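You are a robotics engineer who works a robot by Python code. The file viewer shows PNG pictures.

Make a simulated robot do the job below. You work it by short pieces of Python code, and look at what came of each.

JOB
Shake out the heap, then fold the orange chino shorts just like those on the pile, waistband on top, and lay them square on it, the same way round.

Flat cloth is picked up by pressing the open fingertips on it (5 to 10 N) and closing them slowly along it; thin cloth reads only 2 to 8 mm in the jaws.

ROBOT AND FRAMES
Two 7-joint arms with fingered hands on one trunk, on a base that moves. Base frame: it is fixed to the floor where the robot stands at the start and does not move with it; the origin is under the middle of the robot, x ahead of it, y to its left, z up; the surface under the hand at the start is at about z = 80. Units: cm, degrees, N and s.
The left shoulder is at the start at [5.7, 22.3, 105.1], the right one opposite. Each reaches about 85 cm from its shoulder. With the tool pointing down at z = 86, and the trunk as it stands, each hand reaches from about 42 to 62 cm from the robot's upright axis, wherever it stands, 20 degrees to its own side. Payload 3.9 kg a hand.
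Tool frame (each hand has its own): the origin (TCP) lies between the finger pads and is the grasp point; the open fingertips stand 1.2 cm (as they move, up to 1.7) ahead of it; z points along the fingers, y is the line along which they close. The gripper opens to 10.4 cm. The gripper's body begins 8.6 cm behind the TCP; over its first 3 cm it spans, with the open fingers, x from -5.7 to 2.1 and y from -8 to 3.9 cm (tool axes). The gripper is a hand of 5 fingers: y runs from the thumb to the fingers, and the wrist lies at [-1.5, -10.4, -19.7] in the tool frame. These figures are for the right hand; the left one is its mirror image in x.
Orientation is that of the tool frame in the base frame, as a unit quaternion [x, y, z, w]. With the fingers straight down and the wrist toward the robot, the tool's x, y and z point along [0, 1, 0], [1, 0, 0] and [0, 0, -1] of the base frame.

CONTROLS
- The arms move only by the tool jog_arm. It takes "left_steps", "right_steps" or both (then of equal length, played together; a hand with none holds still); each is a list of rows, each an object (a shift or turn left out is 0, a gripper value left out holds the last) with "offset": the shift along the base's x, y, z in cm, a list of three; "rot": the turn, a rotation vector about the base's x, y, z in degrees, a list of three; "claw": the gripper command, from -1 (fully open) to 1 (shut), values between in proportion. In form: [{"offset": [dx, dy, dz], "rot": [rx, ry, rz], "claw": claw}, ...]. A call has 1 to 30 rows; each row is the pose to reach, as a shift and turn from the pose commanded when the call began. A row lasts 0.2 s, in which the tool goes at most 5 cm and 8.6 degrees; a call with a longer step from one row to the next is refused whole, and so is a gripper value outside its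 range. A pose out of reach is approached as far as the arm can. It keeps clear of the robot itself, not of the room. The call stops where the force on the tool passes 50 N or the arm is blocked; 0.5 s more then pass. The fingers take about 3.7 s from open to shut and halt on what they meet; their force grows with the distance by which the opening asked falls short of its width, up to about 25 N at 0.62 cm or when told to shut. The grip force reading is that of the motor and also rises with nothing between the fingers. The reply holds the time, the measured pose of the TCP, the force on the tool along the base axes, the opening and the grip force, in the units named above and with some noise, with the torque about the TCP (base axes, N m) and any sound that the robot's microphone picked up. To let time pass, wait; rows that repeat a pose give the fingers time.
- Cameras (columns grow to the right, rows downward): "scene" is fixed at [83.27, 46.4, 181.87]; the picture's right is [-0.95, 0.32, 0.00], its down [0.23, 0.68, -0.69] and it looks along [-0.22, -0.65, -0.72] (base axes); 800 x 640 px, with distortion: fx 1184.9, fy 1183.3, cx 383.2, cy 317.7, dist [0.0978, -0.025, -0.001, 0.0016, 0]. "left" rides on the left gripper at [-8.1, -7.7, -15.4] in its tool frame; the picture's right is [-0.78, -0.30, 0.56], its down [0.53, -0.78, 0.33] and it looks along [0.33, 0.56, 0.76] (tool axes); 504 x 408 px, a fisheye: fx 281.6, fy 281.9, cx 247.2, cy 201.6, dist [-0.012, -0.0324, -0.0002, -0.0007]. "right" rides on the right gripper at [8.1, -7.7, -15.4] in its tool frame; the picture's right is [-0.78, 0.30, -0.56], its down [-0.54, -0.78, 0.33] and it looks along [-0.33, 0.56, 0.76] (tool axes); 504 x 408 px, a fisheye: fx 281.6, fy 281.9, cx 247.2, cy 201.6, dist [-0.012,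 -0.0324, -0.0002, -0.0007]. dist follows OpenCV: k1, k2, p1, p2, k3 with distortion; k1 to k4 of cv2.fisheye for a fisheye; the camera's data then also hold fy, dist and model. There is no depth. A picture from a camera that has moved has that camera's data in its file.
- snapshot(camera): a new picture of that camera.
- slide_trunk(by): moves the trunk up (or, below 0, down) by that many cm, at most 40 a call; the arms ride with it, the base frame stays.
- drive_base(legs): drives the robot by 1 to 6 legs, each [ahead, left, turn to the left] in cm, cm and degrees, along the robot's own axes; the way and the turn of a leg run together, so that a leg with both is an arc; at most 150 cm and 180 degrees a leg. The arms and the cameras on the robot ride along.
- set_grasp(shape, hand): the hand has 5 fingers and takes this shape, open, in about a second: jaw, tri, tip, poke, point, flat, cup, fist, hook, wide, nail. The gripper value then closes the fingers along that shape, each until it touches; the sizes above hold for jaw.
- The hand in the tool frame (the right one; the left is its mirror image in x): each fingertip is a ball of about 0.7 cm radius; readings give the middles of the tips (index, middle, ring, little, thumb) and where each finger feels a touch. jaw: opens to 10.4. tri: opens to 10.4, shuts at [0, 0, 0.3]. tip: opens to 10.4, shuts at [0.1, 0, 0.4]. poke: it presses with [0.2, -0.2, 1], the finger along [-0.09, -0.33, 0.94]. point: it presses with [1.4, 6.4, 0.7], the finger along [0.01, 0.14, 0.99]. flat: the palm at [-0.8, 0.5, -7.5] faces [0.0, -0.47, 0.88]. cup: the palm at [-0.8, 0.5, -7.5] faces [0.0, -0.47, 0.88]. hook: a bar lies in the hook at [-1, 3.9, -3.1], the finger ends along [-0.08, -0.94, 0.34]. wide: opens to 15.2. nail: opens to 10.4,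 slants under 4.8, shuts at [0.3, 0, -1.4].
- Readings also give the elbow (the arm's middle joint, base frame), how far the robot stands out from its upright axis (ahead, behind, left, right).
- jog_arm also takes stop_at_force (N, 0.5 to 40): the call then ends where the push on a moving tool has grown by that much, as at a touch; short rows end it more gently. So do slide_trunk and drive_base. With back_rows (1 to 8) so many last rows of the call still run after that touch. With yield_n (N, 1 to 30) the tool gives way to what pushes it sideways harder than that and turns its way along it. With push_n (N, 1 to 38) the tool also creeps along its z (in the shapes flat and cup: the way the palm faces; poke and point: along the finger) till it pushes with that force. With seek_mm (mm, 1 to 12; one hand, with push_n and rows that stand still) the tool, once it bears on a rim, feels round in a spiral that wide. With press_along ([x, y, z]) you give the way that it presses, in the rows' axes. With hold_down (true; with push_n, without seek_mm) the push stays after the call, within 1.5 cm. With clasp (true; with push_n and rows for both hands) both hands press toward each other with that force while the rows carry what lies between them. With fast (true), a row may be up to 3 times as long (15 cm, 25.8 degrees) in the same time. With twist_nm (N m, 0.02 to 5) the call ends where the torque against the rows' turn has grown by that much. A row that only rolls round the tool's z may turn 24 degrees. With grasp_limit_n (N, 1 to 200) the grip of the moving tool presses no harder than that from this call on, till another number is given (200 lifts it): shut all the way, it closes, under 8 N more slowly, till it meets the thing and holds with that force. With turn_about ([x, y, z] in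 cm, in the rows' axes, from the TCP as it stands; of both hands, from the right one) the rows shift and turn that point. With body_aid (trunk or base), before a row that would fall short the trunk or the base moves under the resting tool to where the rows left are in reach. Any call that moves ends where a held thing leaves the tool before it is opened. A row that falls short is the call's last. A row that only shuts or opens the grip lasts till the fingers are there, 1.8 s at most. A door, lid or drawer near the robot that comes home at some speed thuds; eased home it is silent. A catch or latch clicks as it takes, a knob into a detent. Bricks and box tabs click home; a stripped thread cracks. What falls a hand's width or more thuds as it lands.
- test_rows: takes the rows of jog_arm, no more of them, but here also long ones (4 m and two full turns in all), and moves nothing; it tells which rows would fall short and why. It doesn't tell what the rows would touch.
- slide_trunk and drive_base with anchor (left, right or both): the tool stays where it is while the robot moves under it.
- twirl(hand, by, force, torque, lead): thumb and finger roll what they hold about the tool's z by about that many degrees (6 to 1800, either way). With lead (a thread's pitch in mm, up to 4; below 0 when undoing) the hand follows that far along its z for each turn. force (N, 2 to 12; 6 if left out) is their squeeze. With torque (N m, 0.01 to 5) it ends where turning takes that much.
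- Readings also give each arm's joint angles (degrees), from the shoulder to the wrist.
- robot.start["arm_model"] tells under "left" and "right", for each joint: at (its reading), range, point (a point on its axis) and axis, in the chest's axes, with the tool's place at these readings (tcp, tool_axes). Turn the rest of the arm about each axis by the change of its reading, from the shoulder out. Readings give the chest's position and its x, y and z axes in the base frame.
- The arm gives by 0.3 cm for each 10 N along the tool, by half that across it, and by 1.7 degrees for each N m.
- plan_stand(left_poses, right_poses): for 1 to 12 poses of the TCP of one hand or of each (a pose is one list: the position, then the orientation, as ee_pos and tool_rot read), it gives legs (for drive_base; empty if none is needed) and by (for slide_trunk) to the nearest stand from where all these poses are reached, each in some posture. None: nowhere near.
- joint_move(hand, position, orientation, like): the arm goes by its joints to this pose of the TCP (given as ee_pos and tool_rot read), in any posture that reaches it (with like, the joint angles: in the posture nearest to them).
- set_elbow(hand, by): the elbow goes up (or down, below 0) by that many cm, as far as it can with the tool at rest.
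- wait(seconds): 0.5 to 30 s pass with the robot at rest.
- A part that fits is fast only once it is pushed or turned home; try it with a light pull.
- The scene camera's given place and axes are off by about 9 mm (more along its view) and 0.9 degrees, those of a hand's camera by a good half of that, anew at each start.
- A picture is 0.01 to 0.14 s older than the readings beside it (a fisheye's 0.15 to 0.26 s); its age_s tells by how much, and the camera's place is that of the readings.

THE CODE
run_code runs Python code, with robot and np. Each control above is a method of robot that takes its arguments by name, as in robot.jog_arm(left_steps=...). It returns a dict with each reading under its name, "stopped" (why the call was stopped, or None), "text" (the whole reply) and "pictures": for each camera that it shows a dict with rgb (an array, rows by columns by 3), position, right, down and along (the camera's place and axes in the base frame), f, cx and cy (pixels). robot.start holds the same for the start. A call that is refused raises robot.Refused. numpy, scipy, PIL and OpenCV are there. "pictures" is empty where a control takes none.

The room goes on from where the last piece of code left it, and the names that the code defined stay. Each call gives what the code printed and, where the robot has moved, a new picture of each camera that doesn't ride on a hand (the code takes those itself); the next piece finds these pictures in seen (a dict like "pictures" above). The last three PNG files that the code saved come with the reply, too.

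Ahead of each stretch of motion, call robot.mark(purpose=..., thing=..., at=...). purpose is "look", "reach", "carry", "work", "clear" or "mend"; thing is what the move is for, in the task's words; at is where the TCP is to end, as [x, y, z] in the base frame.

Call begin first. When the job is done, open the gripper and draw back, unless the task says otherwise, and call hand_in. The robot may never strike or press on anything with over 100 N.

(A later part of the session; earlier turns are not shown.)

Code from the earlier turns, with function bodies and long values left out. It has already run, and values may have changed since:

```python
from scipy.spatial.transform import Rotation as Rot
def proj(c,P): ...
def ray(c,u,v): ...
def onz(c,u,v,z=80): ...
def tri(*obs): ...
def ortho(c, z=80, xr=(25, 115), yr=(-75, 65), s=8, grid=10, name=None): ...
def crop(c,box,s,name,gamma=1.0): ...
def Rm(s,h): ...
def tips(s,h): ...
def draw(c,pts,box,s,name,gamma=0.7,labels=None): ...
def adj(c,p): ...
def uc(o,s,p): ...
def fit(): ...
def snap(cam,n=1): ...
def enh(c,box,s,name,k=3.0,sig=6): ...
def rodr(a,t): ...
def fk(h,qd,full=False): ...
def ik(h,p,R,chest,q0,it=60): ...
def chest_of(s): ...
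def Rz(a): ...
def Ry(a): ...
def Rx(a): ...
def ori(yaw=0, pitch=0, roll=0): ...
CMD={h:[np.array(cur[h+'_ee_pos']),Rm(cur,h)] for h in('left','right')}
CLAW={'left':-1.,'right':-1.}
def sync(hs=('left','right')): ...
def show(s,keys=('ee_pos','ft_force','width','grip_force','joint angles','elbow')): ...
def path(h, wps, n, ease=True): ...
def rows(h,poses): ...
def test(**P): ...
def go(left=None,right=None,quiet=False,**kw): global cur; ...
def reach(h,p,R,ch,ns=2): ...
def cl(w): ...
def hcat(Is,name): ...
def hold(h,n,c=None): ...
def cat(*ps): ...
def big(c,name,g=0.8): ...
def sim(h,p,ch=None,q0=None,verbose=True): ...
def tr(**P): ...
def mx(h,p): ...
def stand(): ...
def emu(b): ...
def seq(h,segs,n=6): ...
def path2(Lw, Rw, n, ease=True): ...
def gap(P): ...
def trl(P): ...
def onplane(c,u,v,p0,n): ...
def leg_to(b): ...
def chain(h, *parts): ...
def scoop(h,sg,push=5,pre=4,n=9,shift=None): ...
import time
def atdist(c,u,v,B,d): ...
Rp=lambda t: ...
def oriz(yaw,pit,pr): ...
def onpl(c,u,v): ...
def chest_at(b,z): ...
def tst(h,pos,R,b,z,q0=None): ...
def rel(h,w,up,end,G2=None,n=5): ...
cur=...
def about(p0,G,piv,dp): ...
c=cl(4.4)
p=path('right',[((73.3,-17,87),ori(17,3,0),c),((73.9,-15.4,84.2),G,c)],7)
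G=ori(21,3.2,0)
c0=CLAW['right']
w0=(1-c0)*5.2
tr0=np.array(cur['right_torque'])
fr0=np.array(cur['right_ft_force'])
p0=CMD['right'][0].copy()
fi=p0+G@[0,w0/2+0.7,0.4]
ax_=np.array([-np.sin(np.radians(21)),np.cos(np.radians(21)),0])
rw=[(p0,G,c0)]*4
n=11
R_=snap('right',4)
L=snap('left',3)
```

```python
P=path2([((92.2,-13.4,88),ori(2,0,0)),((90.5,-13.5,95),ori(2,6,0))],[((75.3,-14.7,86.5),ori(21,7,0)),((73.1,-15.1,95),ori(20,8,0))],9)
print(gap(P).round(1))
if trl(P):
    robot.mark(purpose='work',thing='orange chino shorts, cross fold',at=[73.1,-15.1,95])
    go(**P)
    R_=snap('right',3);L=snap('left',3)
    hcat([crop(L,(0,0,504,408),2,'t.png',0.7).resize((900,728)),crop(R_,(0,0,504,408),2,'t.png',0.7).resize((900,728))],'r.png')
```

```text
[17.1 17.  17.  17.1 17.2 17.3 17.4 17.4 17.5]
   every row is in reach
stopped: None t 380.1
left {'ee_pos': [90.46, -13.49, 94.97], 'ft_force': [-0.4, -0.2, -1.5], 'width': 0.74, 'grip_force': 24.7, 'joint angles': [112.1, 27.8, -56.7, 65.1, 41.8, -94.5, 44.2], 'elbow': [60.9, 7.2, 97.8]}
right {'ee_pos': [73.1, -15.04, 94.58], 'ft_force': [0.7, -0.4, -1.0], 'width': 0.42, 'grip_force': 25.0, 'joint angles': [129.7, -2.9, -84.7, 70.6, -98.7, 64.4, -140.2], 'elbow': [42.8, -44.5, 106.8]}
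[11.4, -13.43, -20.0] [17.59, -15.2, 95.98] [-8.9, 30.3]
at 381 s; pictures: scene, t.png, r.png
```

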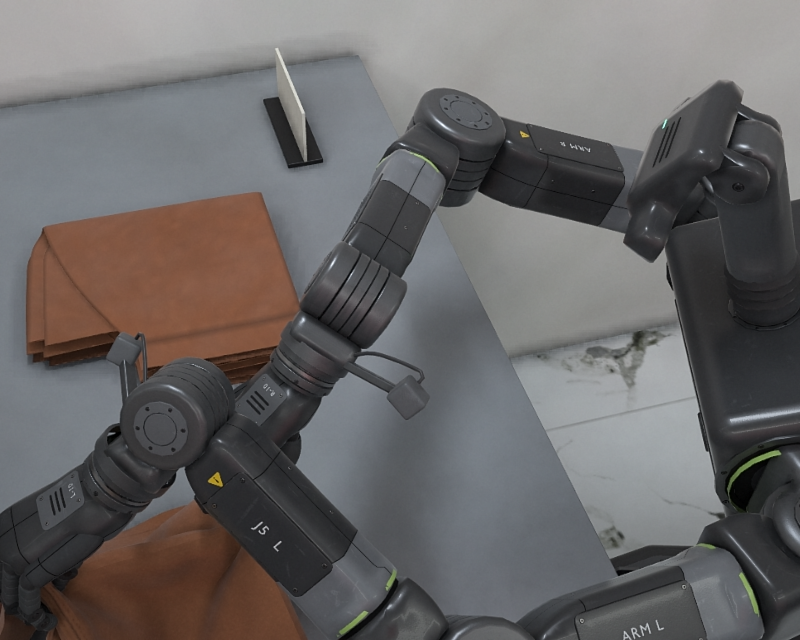

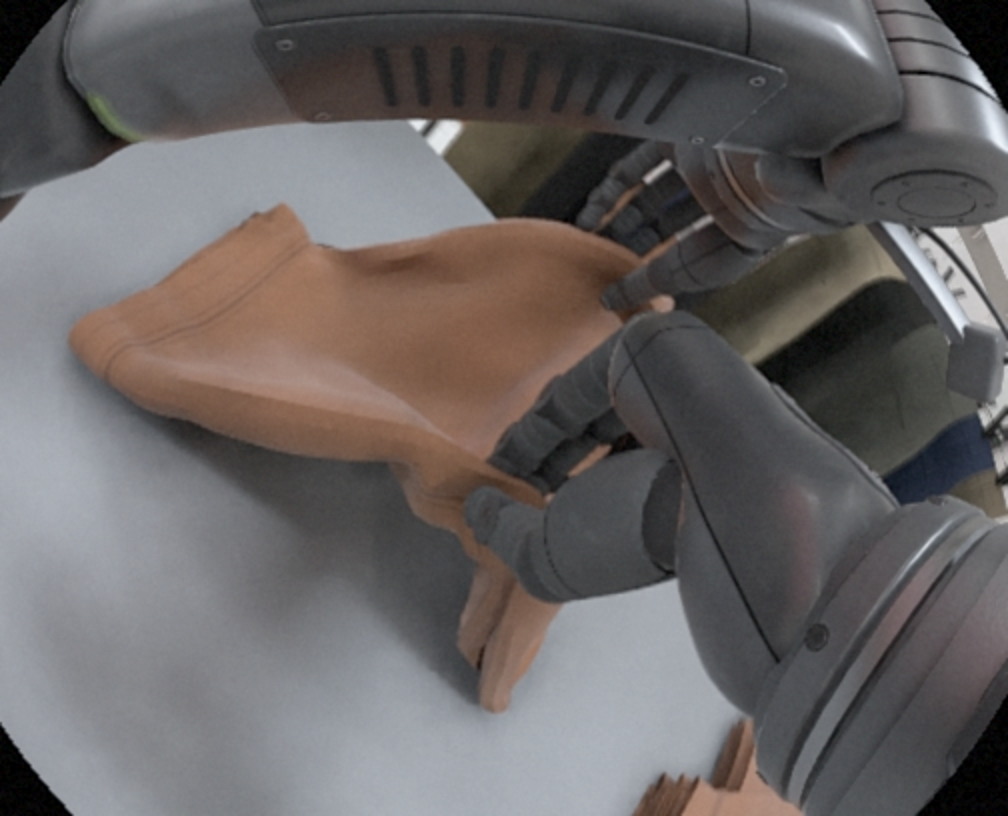

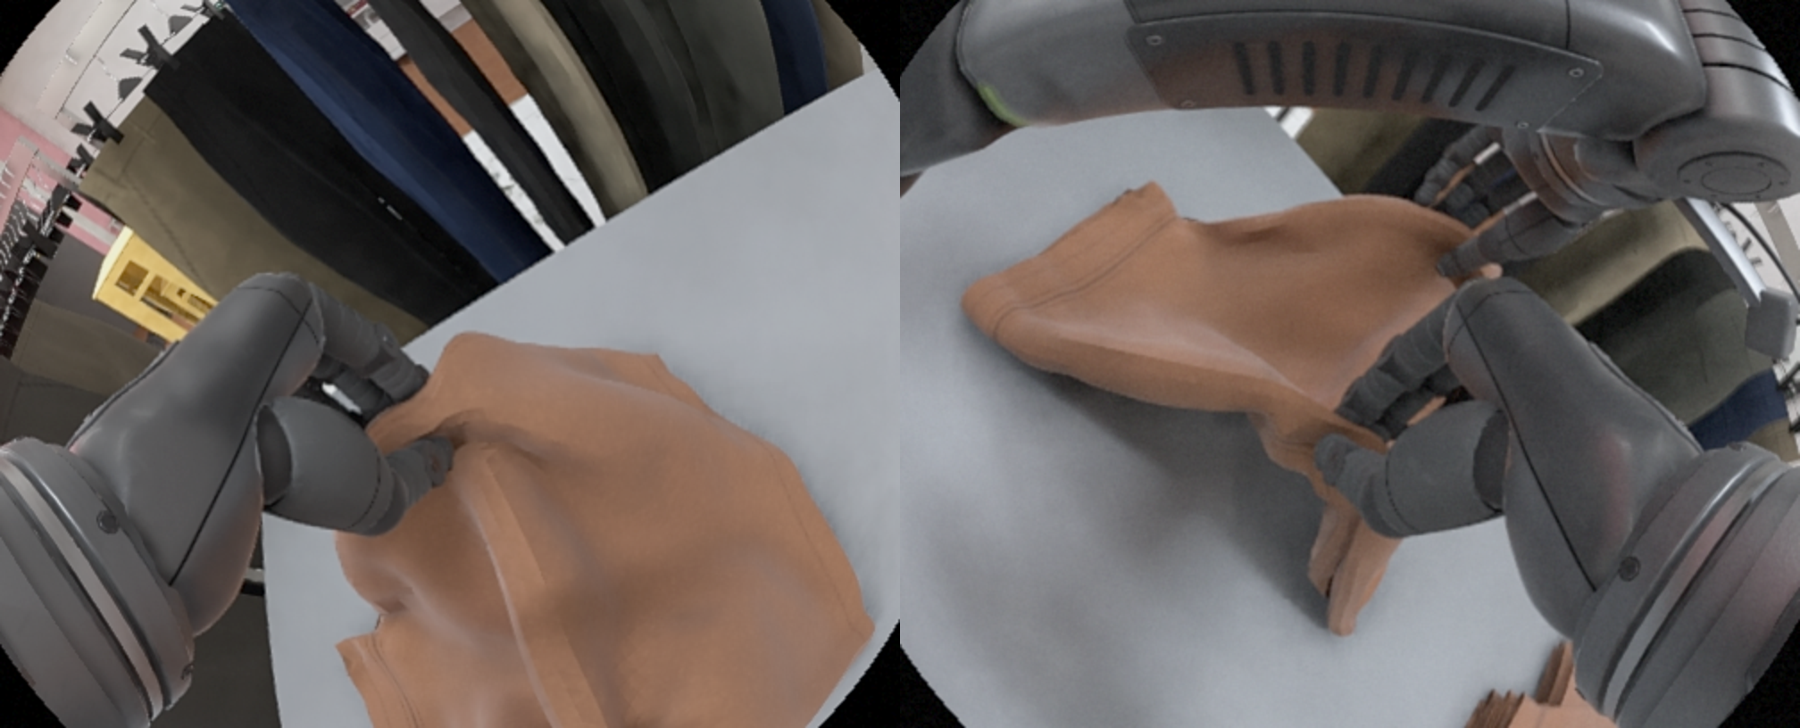

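```python
def segd(a,b,p):
    t=np.clip((p-a)@(b-a)/((b-a)@(b-a)),0,1);return np.linalg.norm(a+t*(b-a)-p)
camR=lambda p,R:np.array(p)+R@[8.1,-7.7,-15.4]
camL=lambda p,R:np.array(p)+R@[-8.1,-7.7,-15.4]
LW=[((79.6,-42,113),ori(-8,10,0)),((79,-58,97),ori(-8,5,0)),((78.4,-71.9,86),ori(-8,0,0))]
RW=[((62.5,-38.8,113),ori(10,10,0)),((61.9,-54.7,97),ori(10,6,0)),((61.3,-68.5,86),ori(10,4,0))]
for b in([16,-33,-30],[18,-36,-28],[17,-38,-22],[17,-42,-18],[17,-45,-12],[14,-40,-20]):
  for z in(96,102):
    ch=chest_at(b,z);ql=cur['left_joint angles'];qr=cur['right_joint angles'];print(b,z,'leg',round(np.hypot(41.75-b[0],12.4+b[1]),1))
    for (pl,Rl),(pr_,Rr) in zip(LW,RW):
        ql,el,psl=ik('left',np.array(pl,float),Rl,ch,ql,150);qr,er,psr=ik('right',np.array(pr_,float),Rr,ch,qr,150)
        print('   L',round(el,1),ql.round(0),psl[3].round(0),' R',round(er,1),qr.round(0),psr[3].round(0),'cam',round(segd(psl[3],psl[5],camR(pr_,Rr)),1))
```

```text
[16, -33, -30] 96 leg 33.0
   L 0.0 [ 140.   33.  -68.   79.   63. -112.   54.] [ 65. -16. 110.]  R 0.0 [ 151.   -2.  -70.   75.  -86.   82. -132.] [ 35. -66. 117.] cam 14.9
   L 0.0 [ 124.   17.  -75.   75.   58. -102.   71.] [ 66. -27. 104.]  R 0.0 [ 131.   24.  -78.  104.  -94.   73. -134.] [ 32. -81. 107.] cam 15.6
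   L 0.0 [116.  -9. -80.  37.  54. -87.  66.] [ 60. -40. 100.]  R 0.0 [ 118.   43.  -83.  107.  -98.   63. -152.] [ 25. -88.  99.] cam 14.5
[16, -33, -30] 102 leg 33.0
   L 0.0 [ 121.   34.  -60.   86.   54. -112.   55.] [ 65. -16. 111.]  R 0.0 [ 140.    1.  -76.   83.  -90.   76. -128.] [ 34. -67. 121.] cam 15.0
   L 0.0 [ 107.   16.  -69.   75.   46. -101.   68.] [ 65. -27. 104.]  R 0.0 [ 122.   25.  -86.  106. -100.   65. -133.] [ 30. -81. 111.] cam 15.2
   L 0.0 [104. -15. -73.  23.  43. -79.  61.] [ 55. -42. 102.]  R 0.0 [ 110.   42.  -92.  104. -102.   53. -153.] [ 23. -86. 104.] cam 12.7
[18, -36, -28] 96 leg 33.5
   L 0.0 [ 142.   36.  -70.   84.   69. -112.   57.] [ 65. -16. 111.]  R 0.0 [ 153.   -2.  -70.   78.  -86.   84. -127.] [ 38. -68. 118.] cam 15.1
   L 0.0 [ 127.   20.  -78.   83.   62. -103.   75.] [ 68. -26. 105.]  R 0.0 [ 133.   25.  -78.  110.  -94.   75. -126.] [ 35. -84. 108.] cam 16.1
   L 0.0 [117.  -4. -84.  52.  58. -91.  74.] [ 64. -40. 100.]  R 0.0 [ 119.   46.  -84.  116. -100.   65. -144.] [ 27. -91. 100.] cam 16.0
[18, -36, -28] 102 leg 33.5
   L 0.0 [ 123.   37.  -62.   91.   60. -112.   58.] [ 66. -15. 111.]  R 0.0 [ 142.    0.  -76.   86.  -90.   78. -122.] [ 37. -69. 122.] cam 15.2
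   L 0.0 [ 109.   19.  -72.   83.   51. -102.   73.] [ 67. -26. 105.]  R 0.0 [ 124.   26.  -86.  112. -101.   67. -125.] [ 33. -83. 112.] cam 15.8
   L 0.0 [103.  -7. -78.  45.  46. -86.  70.] [ 61. -40. 101.]  R 0.0 [ 112.   45.  -94.  113. -106.   55. -143.] [ 25. -90. 105.] cam 15.1
[17, -38, -22] 96 leg 35.6
   L 0.0 [ 136.   29.  -62.   80.   62. -112.   51.] [ 64. -17. 109.]  R 0.0 [ 153.   -0.  -72.   78.  -87.   86. -124.] [ 40. -69. 119.] cam 14.7
   L 0.0 [ 121.   13.  -70.   78.   56. -104.   68.] [ 66. -27. 103.]  R 0.0 [ 135.   28.  -79.  113.  -95.   78. -122.] [ 37. -85. 109.] cam 15.5
   L 0.0 [115. -11. -76.  45.  51. -90.  67.] [ 61. -40.  99.]  R 0.0 [ 121.   52.  -85.  120. -102.   67. -138.] [ 29. -93. 100.] cam 14.8
[17, -38, -22] 102 leg 35.6
   L 0.0 [ 118.   29.  -54.   86.   53. -112.   51.] [ 64. -17. 110.]  R 0.0 [ 143.    2.  -77.   87.  -91.   80. -119.] [ 39. -70. 123.] cam 14.7
   L 0.0 [ 105.   12.  -65.   78.   44. -102.   65.] [ 64. -28. 103.]  R 0.0 [ 126.   29.  -88.  115. -103.   70. -120.] [ 35. -85. 113.] cam 15.0
   L 0.0 [101. -15. -70.  36.  39. -83.  63.] [ 57. -41. 101.]  R 0.0 [ 113.   50.  -95.  117. -109.   57. -137.] [ 27. -92. 105.] cam 13.5
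[17, -42, -18] 96 leg 38.6
   L 0.0 [ 134.   29.  -58.   80.   61. -112.   47.] [ 63. -18. 108.]  R 0.0 [ 155.   -3.  -72.   76.  -88.   88. -120.] [ 42. -70. 119.] cam 14.4
   L 0.0 [ 119.   13.  -67.   81.   54. -105.   66.] [ 65. -28. 102.]  R 0.0 [ 137.   27.  -80.  115.  -95.   80. -115.] [ 41. -87. 110.] cam 15.3
   L 0.0 [113. -10. -73.  53.  49. -92.  67.] [ 61. -40.  98.]  R 0.0 [ 123.   52.  -86.  125. -104.   69. -129.] [ 32. -96. 101.] cam 15.0
[17, -42, -18] 102 leg 38.6
   L 0.0 [ 116.   29.  -51.   87.   53. -111.   48.] [ 62. -18. 109.]  R 0.0 [ 144.   -0.  -78.   85.  -92.   82. -115.] [ 41. -71. 123.] cam 14.3
   L 0.0 [ 103.   12.  -62.   81.   43. -103.   63.] [ 63. -28. 102.]  R 0.0 [ 128.   28.  -88.  117. -104.   72. -112.] [ 39. -86. 114.] cam 14.7
   L 0.0 [ 99. -12. -69.  46.  38. -86.  63.] [ 58. -41. 100.]  R 0.0 [ 116.   51.  -97.  123. -113.   59. -127.] [ 30. -95. 106.] cam 13.8
[17, -45, -12] 96 leg 40.9
   L 0.0 [ 130.   23.  -51.   77.   57. -112.   42.] [ 61. -20. 107.]  R 0.0 [ 156.   -2.  -74.   77.  -88.   91. -116.] [ 44. -70. 119.] cam 14.1
   L 0.0 [ 116.    8.  -61.   79.   49. -106.   60.] [ 64. -29. 100.]  R 0.0 [ 139.   29.  -80.  118.  -95.   84. -109.] [ 44. -88. 110.] cam 14.8
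   L 0.0 [110. -14. -68.  52.  44. -92.  63.] [ 60. -41.  97.]  R 0.0 [ 125.   56.  -87.  131. -105.   73. -122.] [ 35. -98. 101.] cam 14.3
[17, -45, -12] 102 leg 40.9
   L 0.0 [ 116.   25.  -51.   84.   54. -108.   45.] [ 60. -18. 109.]  R 0.0 [ 145.    1.  -79.   86.  -92.   84. -111.] [ 43. -72. 123.] cam 13.6
   L 0.0 [ 103.    8.  -62.   79.   44. -100.   60.] [ 61. -28. 102.]  R 0.0 [ 130.   29.  -89.  120. -104.   76. -106.] [ 42. -88. 115.] cam 14.1
   L 0.0 [ 99. -16. -69.  46.  39. -85.  61.] [ 57. -42. 100.]  R 0.0 [ 118.   55.  -99.  129. -116.   63. -120.] [ 33. -97. 106.] cam 13.2
[14, -40, -20] 96 leg 39.1
   L 0.0 [ 131.   25.  -53.   74.   53. -112.   42.] [ 61. -20. 107.]  R 0.0 [ 153.   -4.  -73.   71.  -88.   85. -126.] [ 39. -68. 118.] cam 14.1
   L 0.0 [ 116.   10.  -61.   73.   47. -104.   59.] [ 63. -29. 100.]  R 0.0 [ 135.   25.  -81.  108.  -96.   77. -122.] [ 37. -85. 109.] cam 14.5
   L 0.0 [112. -14. -67.  39.  42. -88.  59.] [ 57. -42.  98.]  R 0.0 [ 122.   48.  -87.  117. -103.   66. -136.] [ 29. -94. 100.] cam 13.1
[14, -40, -20] 102 leg 39.1
   L 0.0 [ 116.   28.  -53.   80.   50. -108.   45.] [ 60. -18. 109.]  R 0.0 [ 142.   -1.  -79.   80.  -92.   79. -121.] [ 38. -69. 122.] cam 13.7
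   L 0.0 [104.  11. -62.  73.  41. -99.  59.] [ 61. -28. 102.]  R 0.0 [ 126.   26.  -89.  110. -103.   69. -120.] [ 35. -85. 113.] cam 13.8
   L 0.0 [102. -18. -67.  27.  38. -78.  56.] [ 53. -43. 101.]  R 0.0 [ 114.   47.  -97.  114. -110.   57. -135.] [ 28. -92. 106.] cam 11.6
at 381 s; pictures: none, as the robot has not moved
```

```python
B2=[17,-34.5,-29]
E=emu(B2)
eL=E((79.6,-41,114),ori(-8,26,0));eR=E((62.4,-37.8,114),ori(10,20,0));print(eL[0],eR[0])
P=path2([((87.5,-13,106),ori(2,18,0)),eL],[((70.1,-14,106),ori(20,14,0)),eR],14)
print(gap(P).round(1),mx('left',P['left']));sim('left',P['left']);sim('right',P['right'])
if trl(P):
    robot.mark(purpose='carry',thing='orange chino shorts',at=list(eR[0].round(1)))
    go(**P)
    R_=snap('right',1);L=snap('left',1);S=snap('scene',1)
    hcat([crop(L,(0,0,504,408),2,'t.png',0.7).resize((900,728)),crop(R_,(0,0,504,408),2,'t.png',0.7).resize((900,728))],'r.png')
```

```text
[ 74.25 -10.06 114.  ] [ 56.76  -9.59 114.  ]
[17.5 17.5 17.5 17.4 17.4 17.4 17.4 17.4 17.4 17.4 17.5 17.5 17.5 17.5] (np.float64(2.40477163455374), np.float64(2.628135545557432))
   left [ 136.   38.  -62.   97.   52. -112.   57.] err 0.0 elbow [ 57.  14. 108.] wrist [ 56.  -9. 127.]
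   right [ 153.    2.  -71.   86.  -93.   77. -121.] err 0.0 elbow [ 35. -44. 118.] wrist [ 42. -16. 129.]
   left hand would fall short: row 11, 12 (row 11: the arm would meet the other arm; short by 0.5 cm and 0.0 degrees; another posture of the arm reaches the last pose | right hand would fall short: row 11, 12 (row 11: the arm would meet the other arm; short by 1.6 cm and 1.0 degrees; another posture of the arm reaches the last pose
at 381 s; pictures: scene
```

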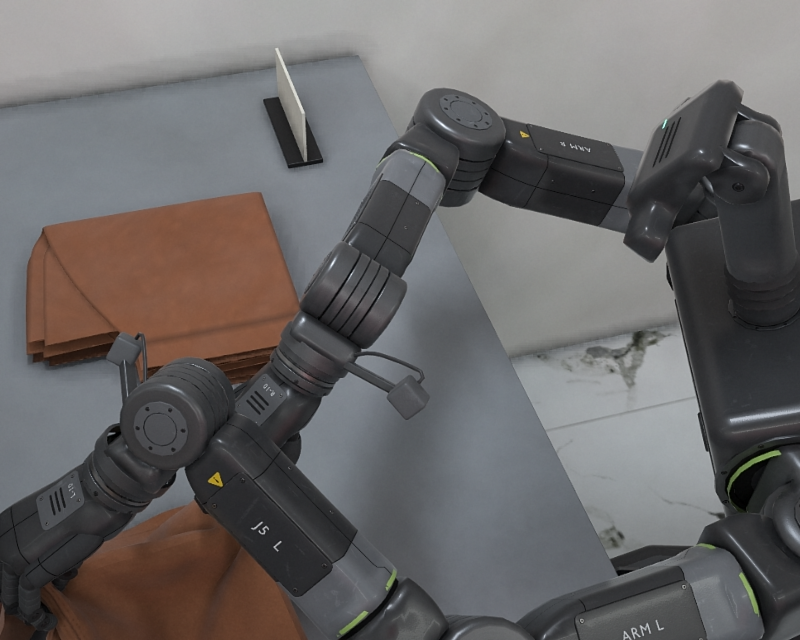

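```python
def tq(P):
    r=robot.test_rows(**{h+'_steps':rows(h,p) for h,p in P.items()});t=r['text']
    if 'every row is in reach' in t: return 'OK'
    import re
    return ' | '.join(re.sub(r'; (another|the last|no clear|with body).*','',l)[:130] for l in t.split('\n') if 'short' in l)
for (yl,pl_,rl),(yr,pr_,rr) in[((-8,14,0),(10,20,0)),((-18,18,0),(18,22,0)),((-8,14,-10),(14,20,5)),((-15,14,-8),(20,20,5)),((-20,12,0),(20,15,0))]:
    eL=E((79.6,-41,114),ori(yl,pl_,rl));eR=E((62.4,-37.8,114),ori(yr,pr_,rr))
    P=path2([((87.5,-13,106),ori((2+yl+9)/2,(6+pl_)/2,rl/2)),eL],[((70.1,-14,106),ori((20+yr+9)/2,(8+pr_)/2,rr/2)),eR],14)
    print((yl,pl_,rl),(yr,pr_,rr),tq(P))
    P2=path2([((87.5,-13,106),ori((2+yl+9)/2,(6+pl_)/2,rl/2)),eL,E((79,-58,97),ori(yl*.8,pl_*.5,rl*.5)),E((78.4,-71.9,86),ori(-8,0,0))],
             [((70.1,-14,106),ori((20+yr+9)/2,(8+pr_)/2,rr/2)),eR,E((61.9,-54.7,97),ori(yr*.8,pr_*.55,rr*.5)),E((61.3,-68.5,86),ori(10,4,0))],30)
    print('    all:',tq(P2))
```

```text
(-8, 14, 0) (10, 20, 0) OK
    all: OK
(-18, 18, 0) (18, 22, 0) OK
    all: OK
(-8, 14, -10) (14, 20, 5) OK
    all: OK
(-15, 14, -8) (20, 20, 5) OK
    all: OK
(-20, 12, 0) (20, 15, 0) OK
    all: OK
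at 381 s; pictures: scene
```

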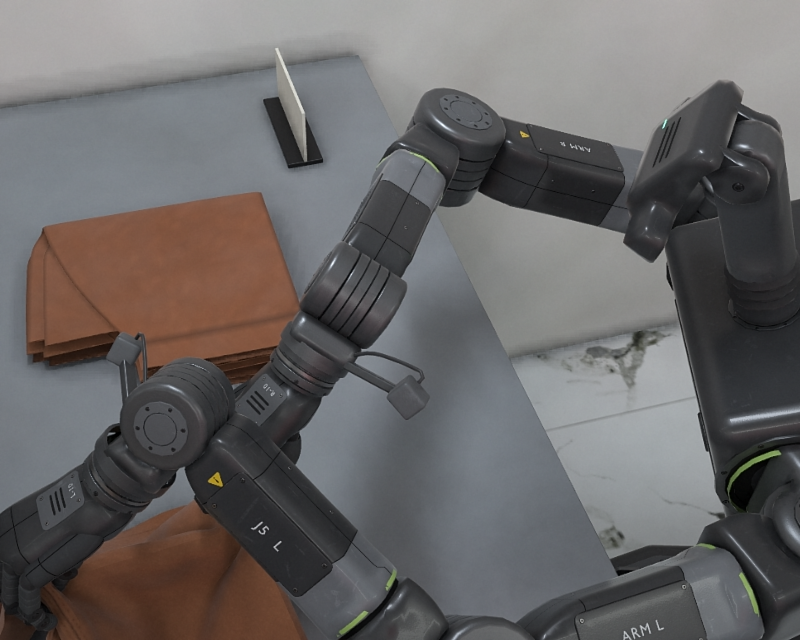

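```python
eL=E((79.6,-41,114),ori(-11,12,0));eR=E((62.4,-37.8,114),ori(12,19,0))
P=path2([((87.5,-13,106),ori(0,9,0)),eL],[((70.1,-14,106),ori(20,14,0)),eR],15)
print(tq(P))
if tq(P)=='OK':
    robot.mark(purpose='carry',thing='orange chino shorts',at=list(eR[0].round(1)))
    go(**P)
    R_=snap('right',1);L=snap('left',1);S=snap('scene',1)
    hcat([crop(L,(0,0,504,408),2,'t.png',0.7).resize((900,728)),crop(R_,(0,0,504,408),2,'t.png',0.7).resize((900,728))],'r.png')
```

```text
OK
stopped: None t 384.3
left {'ee_pos': [74.27, -10.13, 113.93], 'ft_force': [-0.3, -0.1, -1.3], 'width': 0.74, 'grip_force': 25.1, 'joint angles': [141.2, 36.1, -66.4, 83.5, 65.4, -111.7, 52.0], 'elbow': [55.9, 13.3, 110.2]}
right {'ee_pos': [56.84, -9.57, 113.57], 'ft_force': [0.6, -0.7, -1.4], 'width': 0.41, 'grip_force': 25.3, 'joint angles': [154.0, 1.4, -71.7, 84.3, -89.9, 75.5, -123.9], 'elbow': [34.7, -44.2, 118.5]}
[11.4, -13.43, -20.0] [17.51, -15.19, 95.87] [-8.9, 30.3]
at 386 s; pictures: scene, t.png, r.png
```

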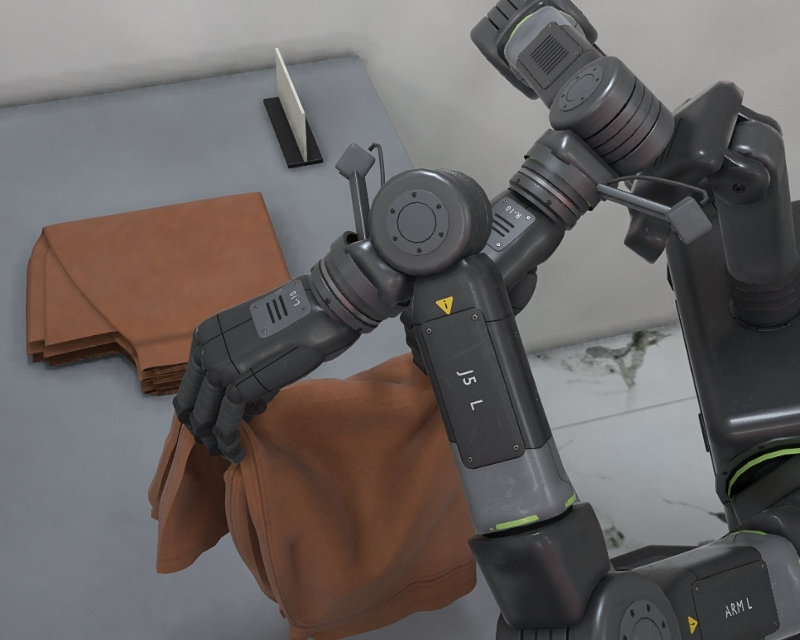

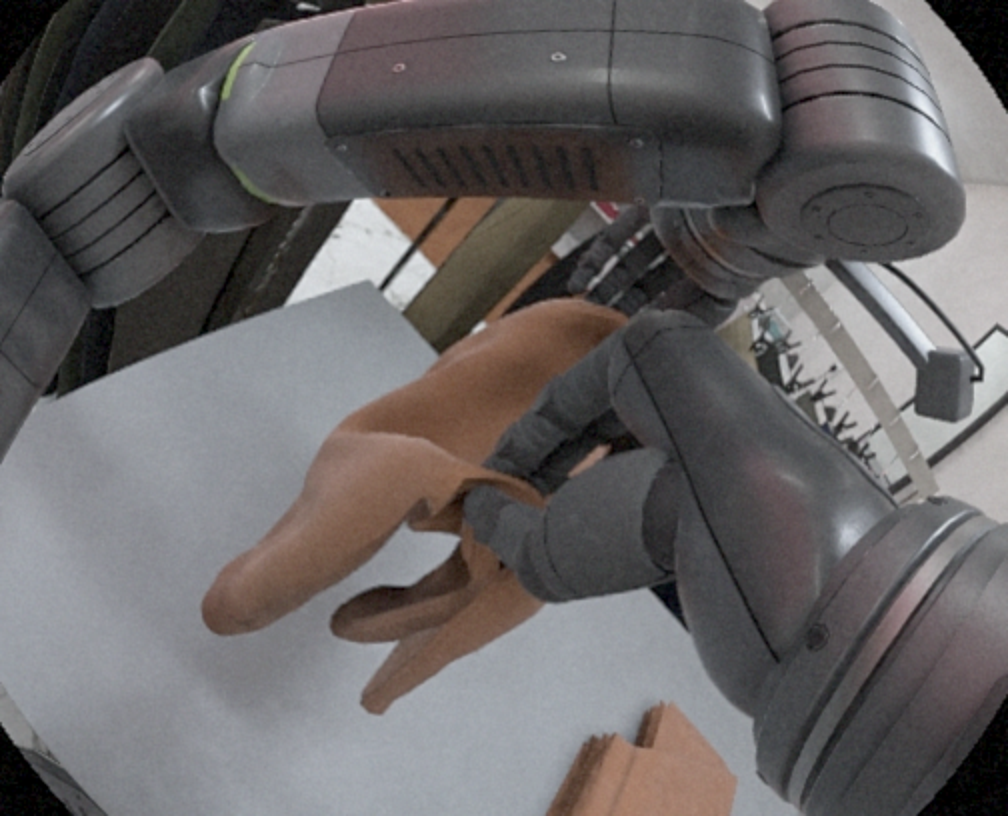

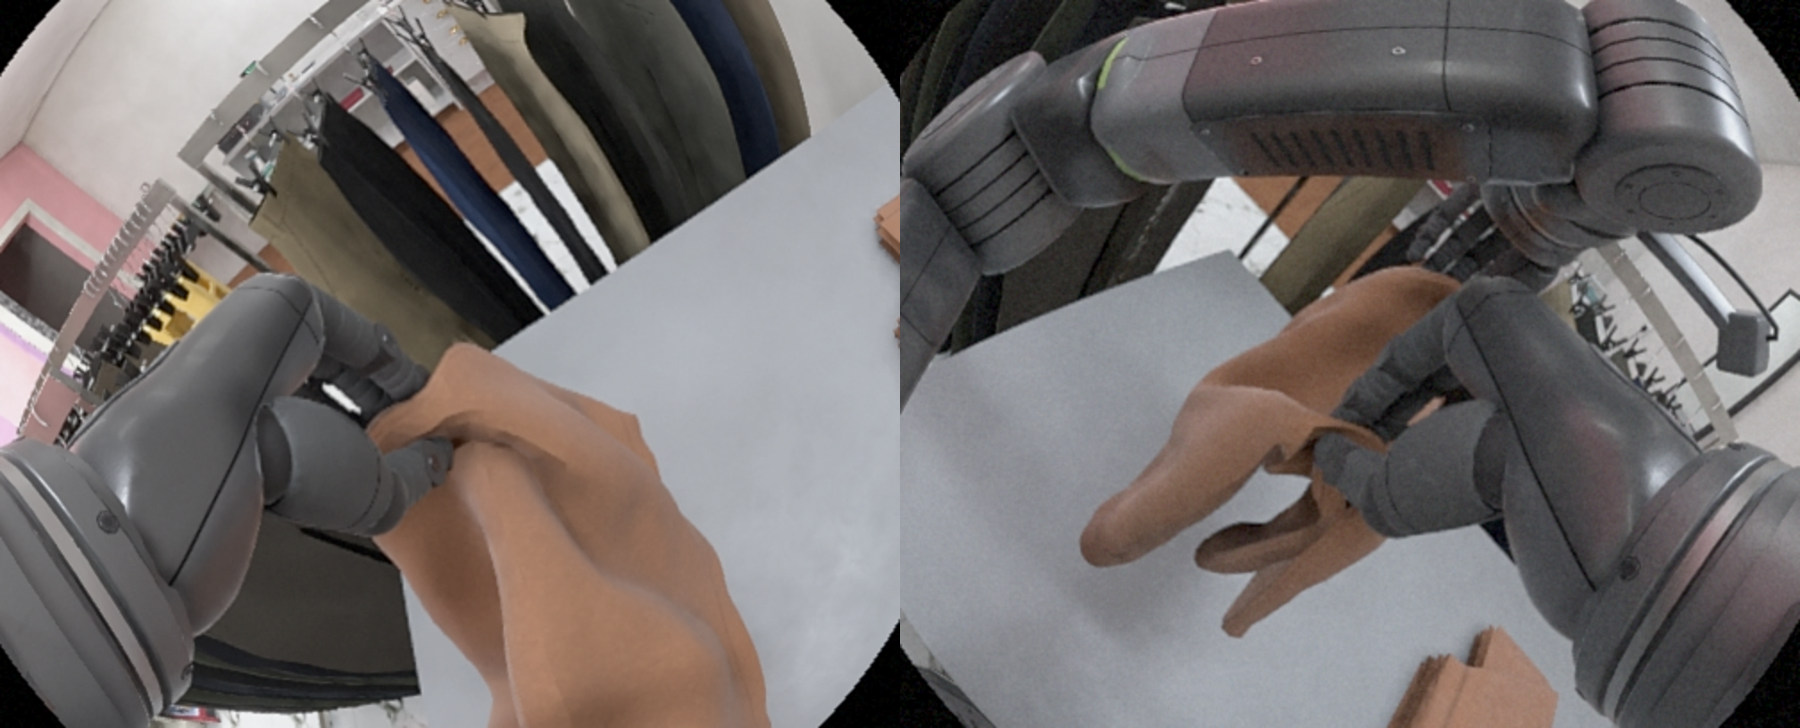

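```python
def leg_ab(s,b):
    th=np.radians(b[2]-s[2]);d=(Rz(-s[2])@[b[0]-s[0],b[1]-s[1],0])[:2]
    if abs(th)>1e-4:
        V=np.array([[np.sin(th),-(1-np.cos(th))],[1-np.cos(th),np.sin(th)]])/th;d=np.linalg.solve(V,d)
    return [float(d[0]),float(d[1]),float(np.degrees(th))]
m=[12.2,-21,-23.3]
robot.mark(purpose='carry',thing='orange chino shorts',at=[62.4,-37.8,114])
cur=robot.drive_base(legs=[leg_ab(stand(),m),leg_ab(m,B2)]);sync();show(cur)
R_=snap('right',1);L=snap('left',1);S=snap('scene',1)
hcat([crop(L,(0,0,504,408),2,'t.png',0.7).resize((900,728)),crop(R_,(0,0,504,408),2,'t.png',0.7).resize((900,728))],'r.png')
crop(S,(0,0,480,440),3,'s.png',0.7)
```

```text
stopped: None t 389.6
left {'ee_pos': [79.46, -41.29, 113.94], 'ft_force': [-0.6, -0.2, -1.7], 'width': 0.69, 'grip_force': 25.0, 'joint angles': [141.1, 36.2, -66.3, 83.6, 65.4, -111.8, 52.0], 'elbow': [65.1, -15.3, 110.2]}
right {'ee_pos': [62.33, -38.0, 113.52], 'ft_force': [0.6, -1.1, -0.9], 'width': 0.41, 'grip_force': 25.3, 'joint angles': [153.9, 1.5, -71.7, 84.7, -90.2, 75.3, -123.8], 'elbow': [35.0, -68.8, 118.5]}
[16.68, -34.41, -29.2] [22.63, -37.36, 95.88] [-8.8, 30.3]
at 392 s; pictures: scene, t.png, r.png, s.png
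```

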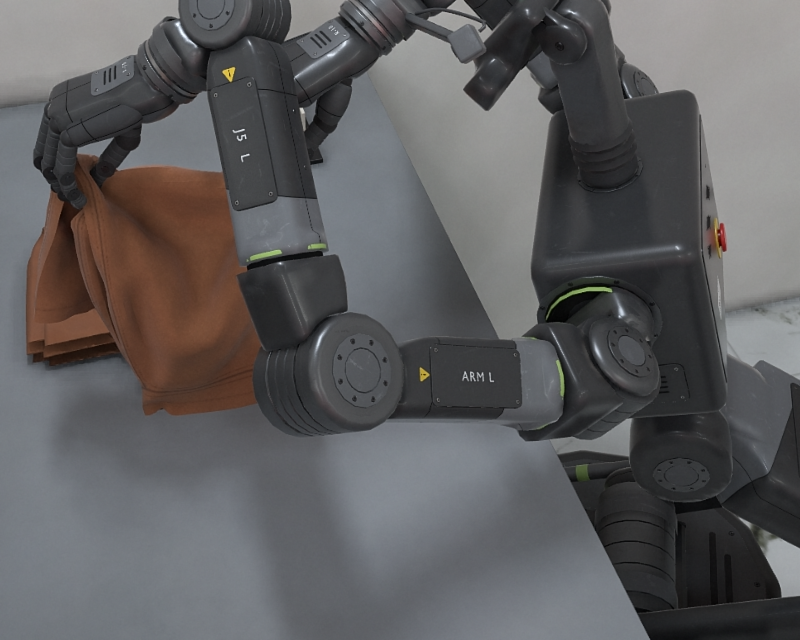

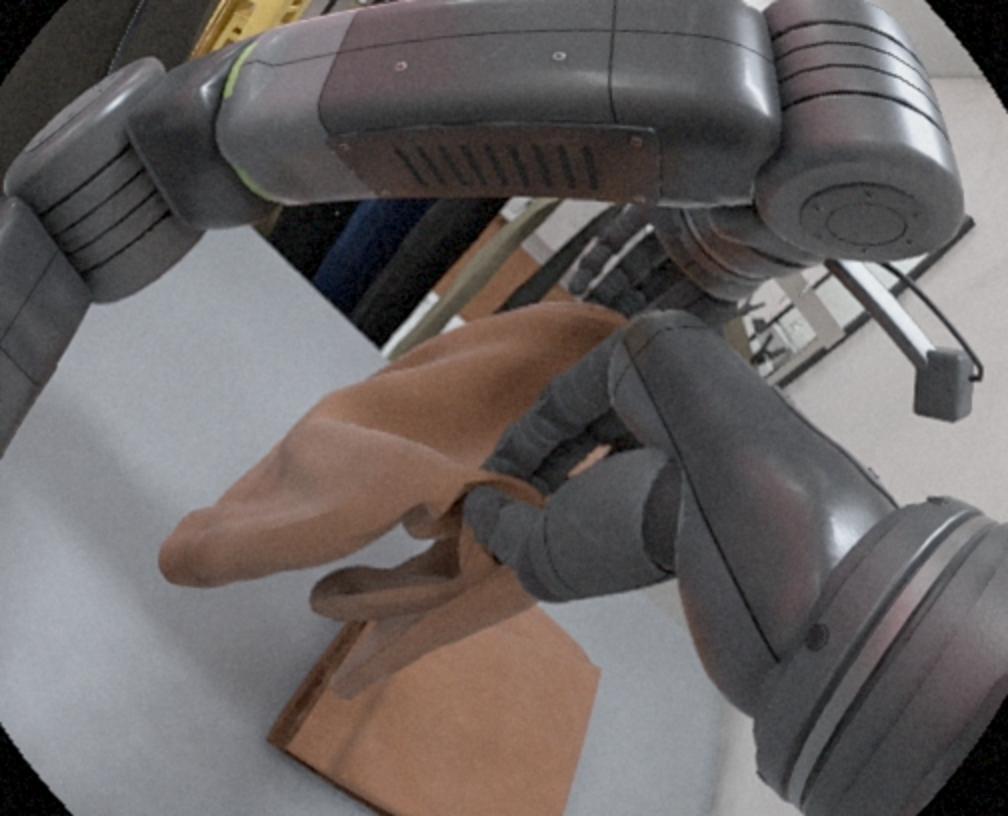

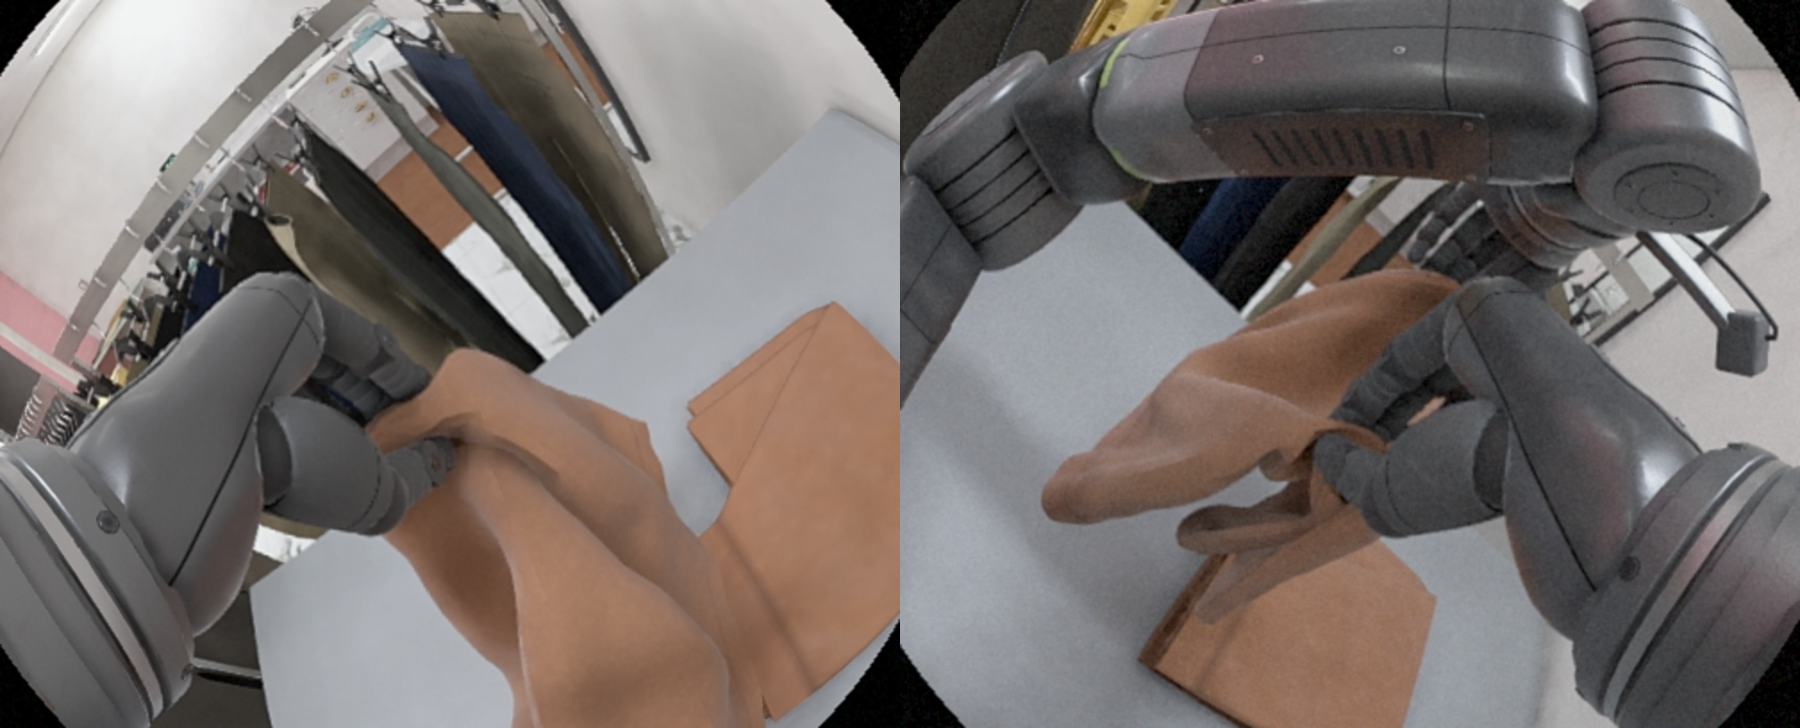

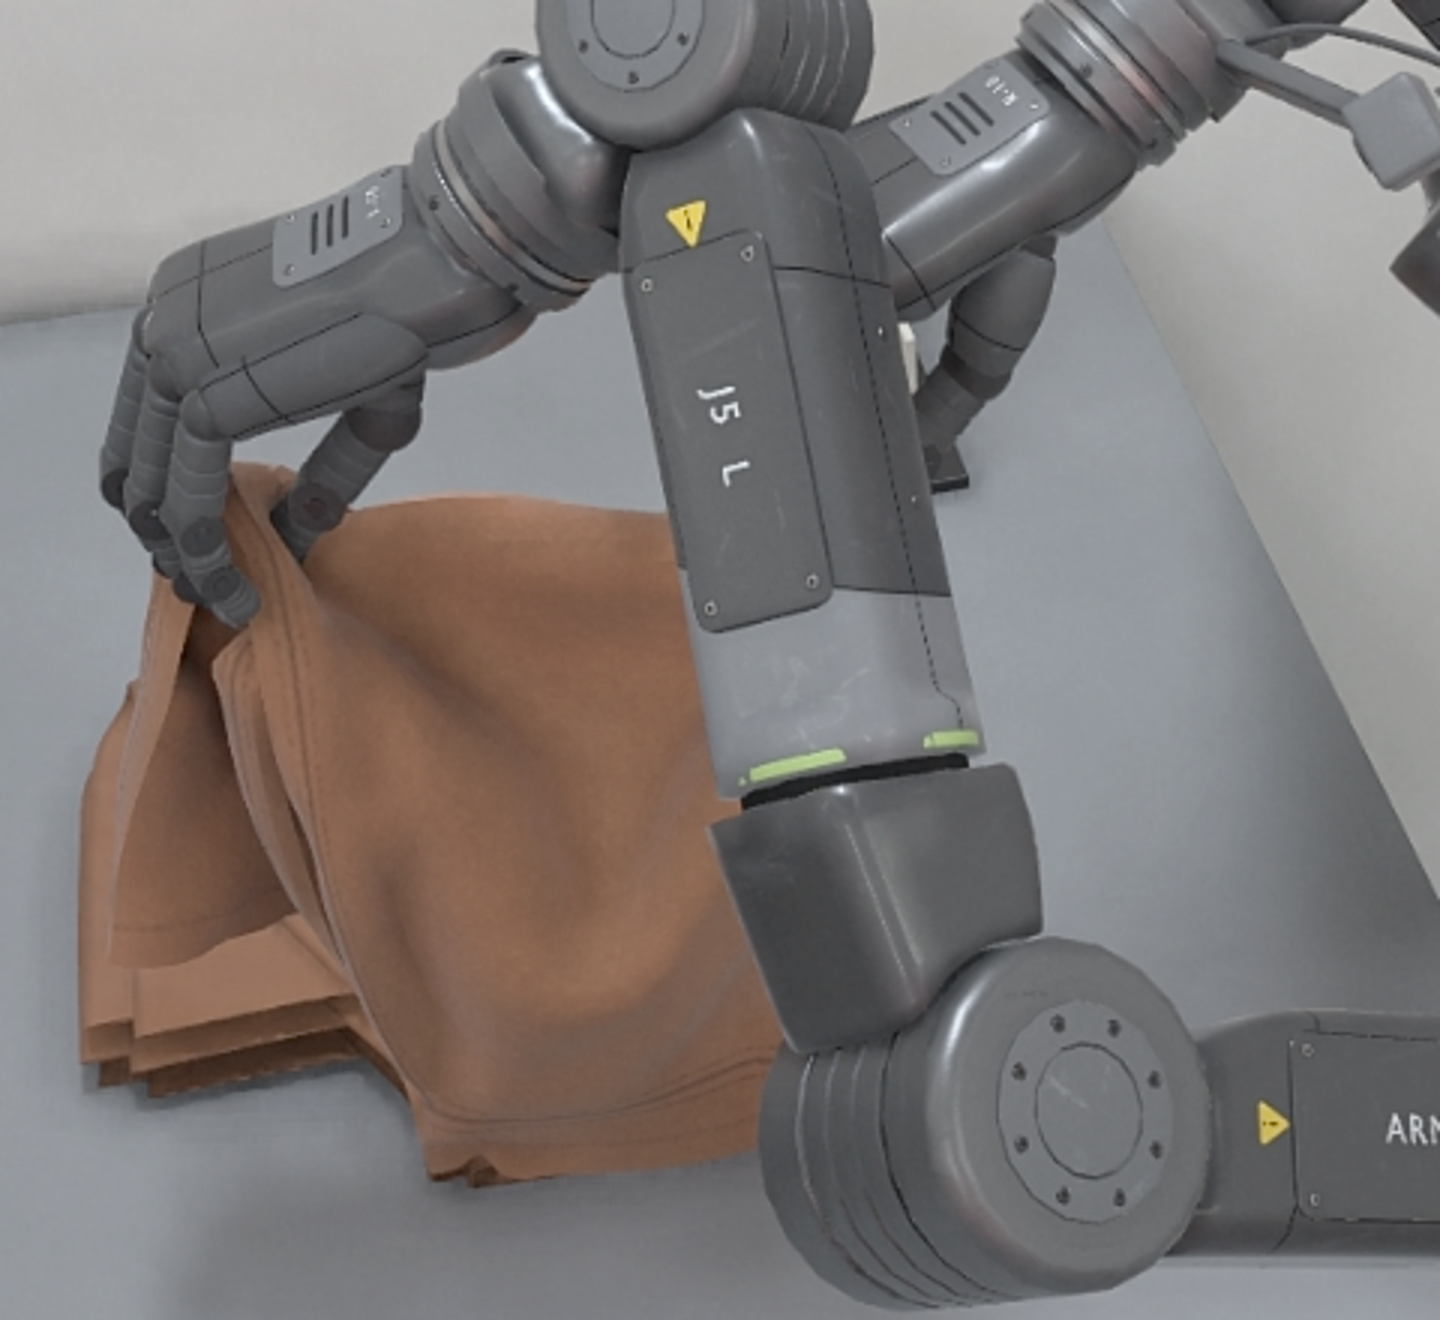

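```python
time.sleep(2)
R_=snap('right',2);L=snap('left',2);S=snap('scene',2)
hcat([crop(R_,(60,130,330,408),3,'t.png',0.7),crop(S,(10,130,280,430),3,'t.png',0.7)],'r.png')
crop(L,(180,170,504,408),3,'l.png',0.7)
```

```text
at 395 s; pictures: t.png, r.png, l.png
```

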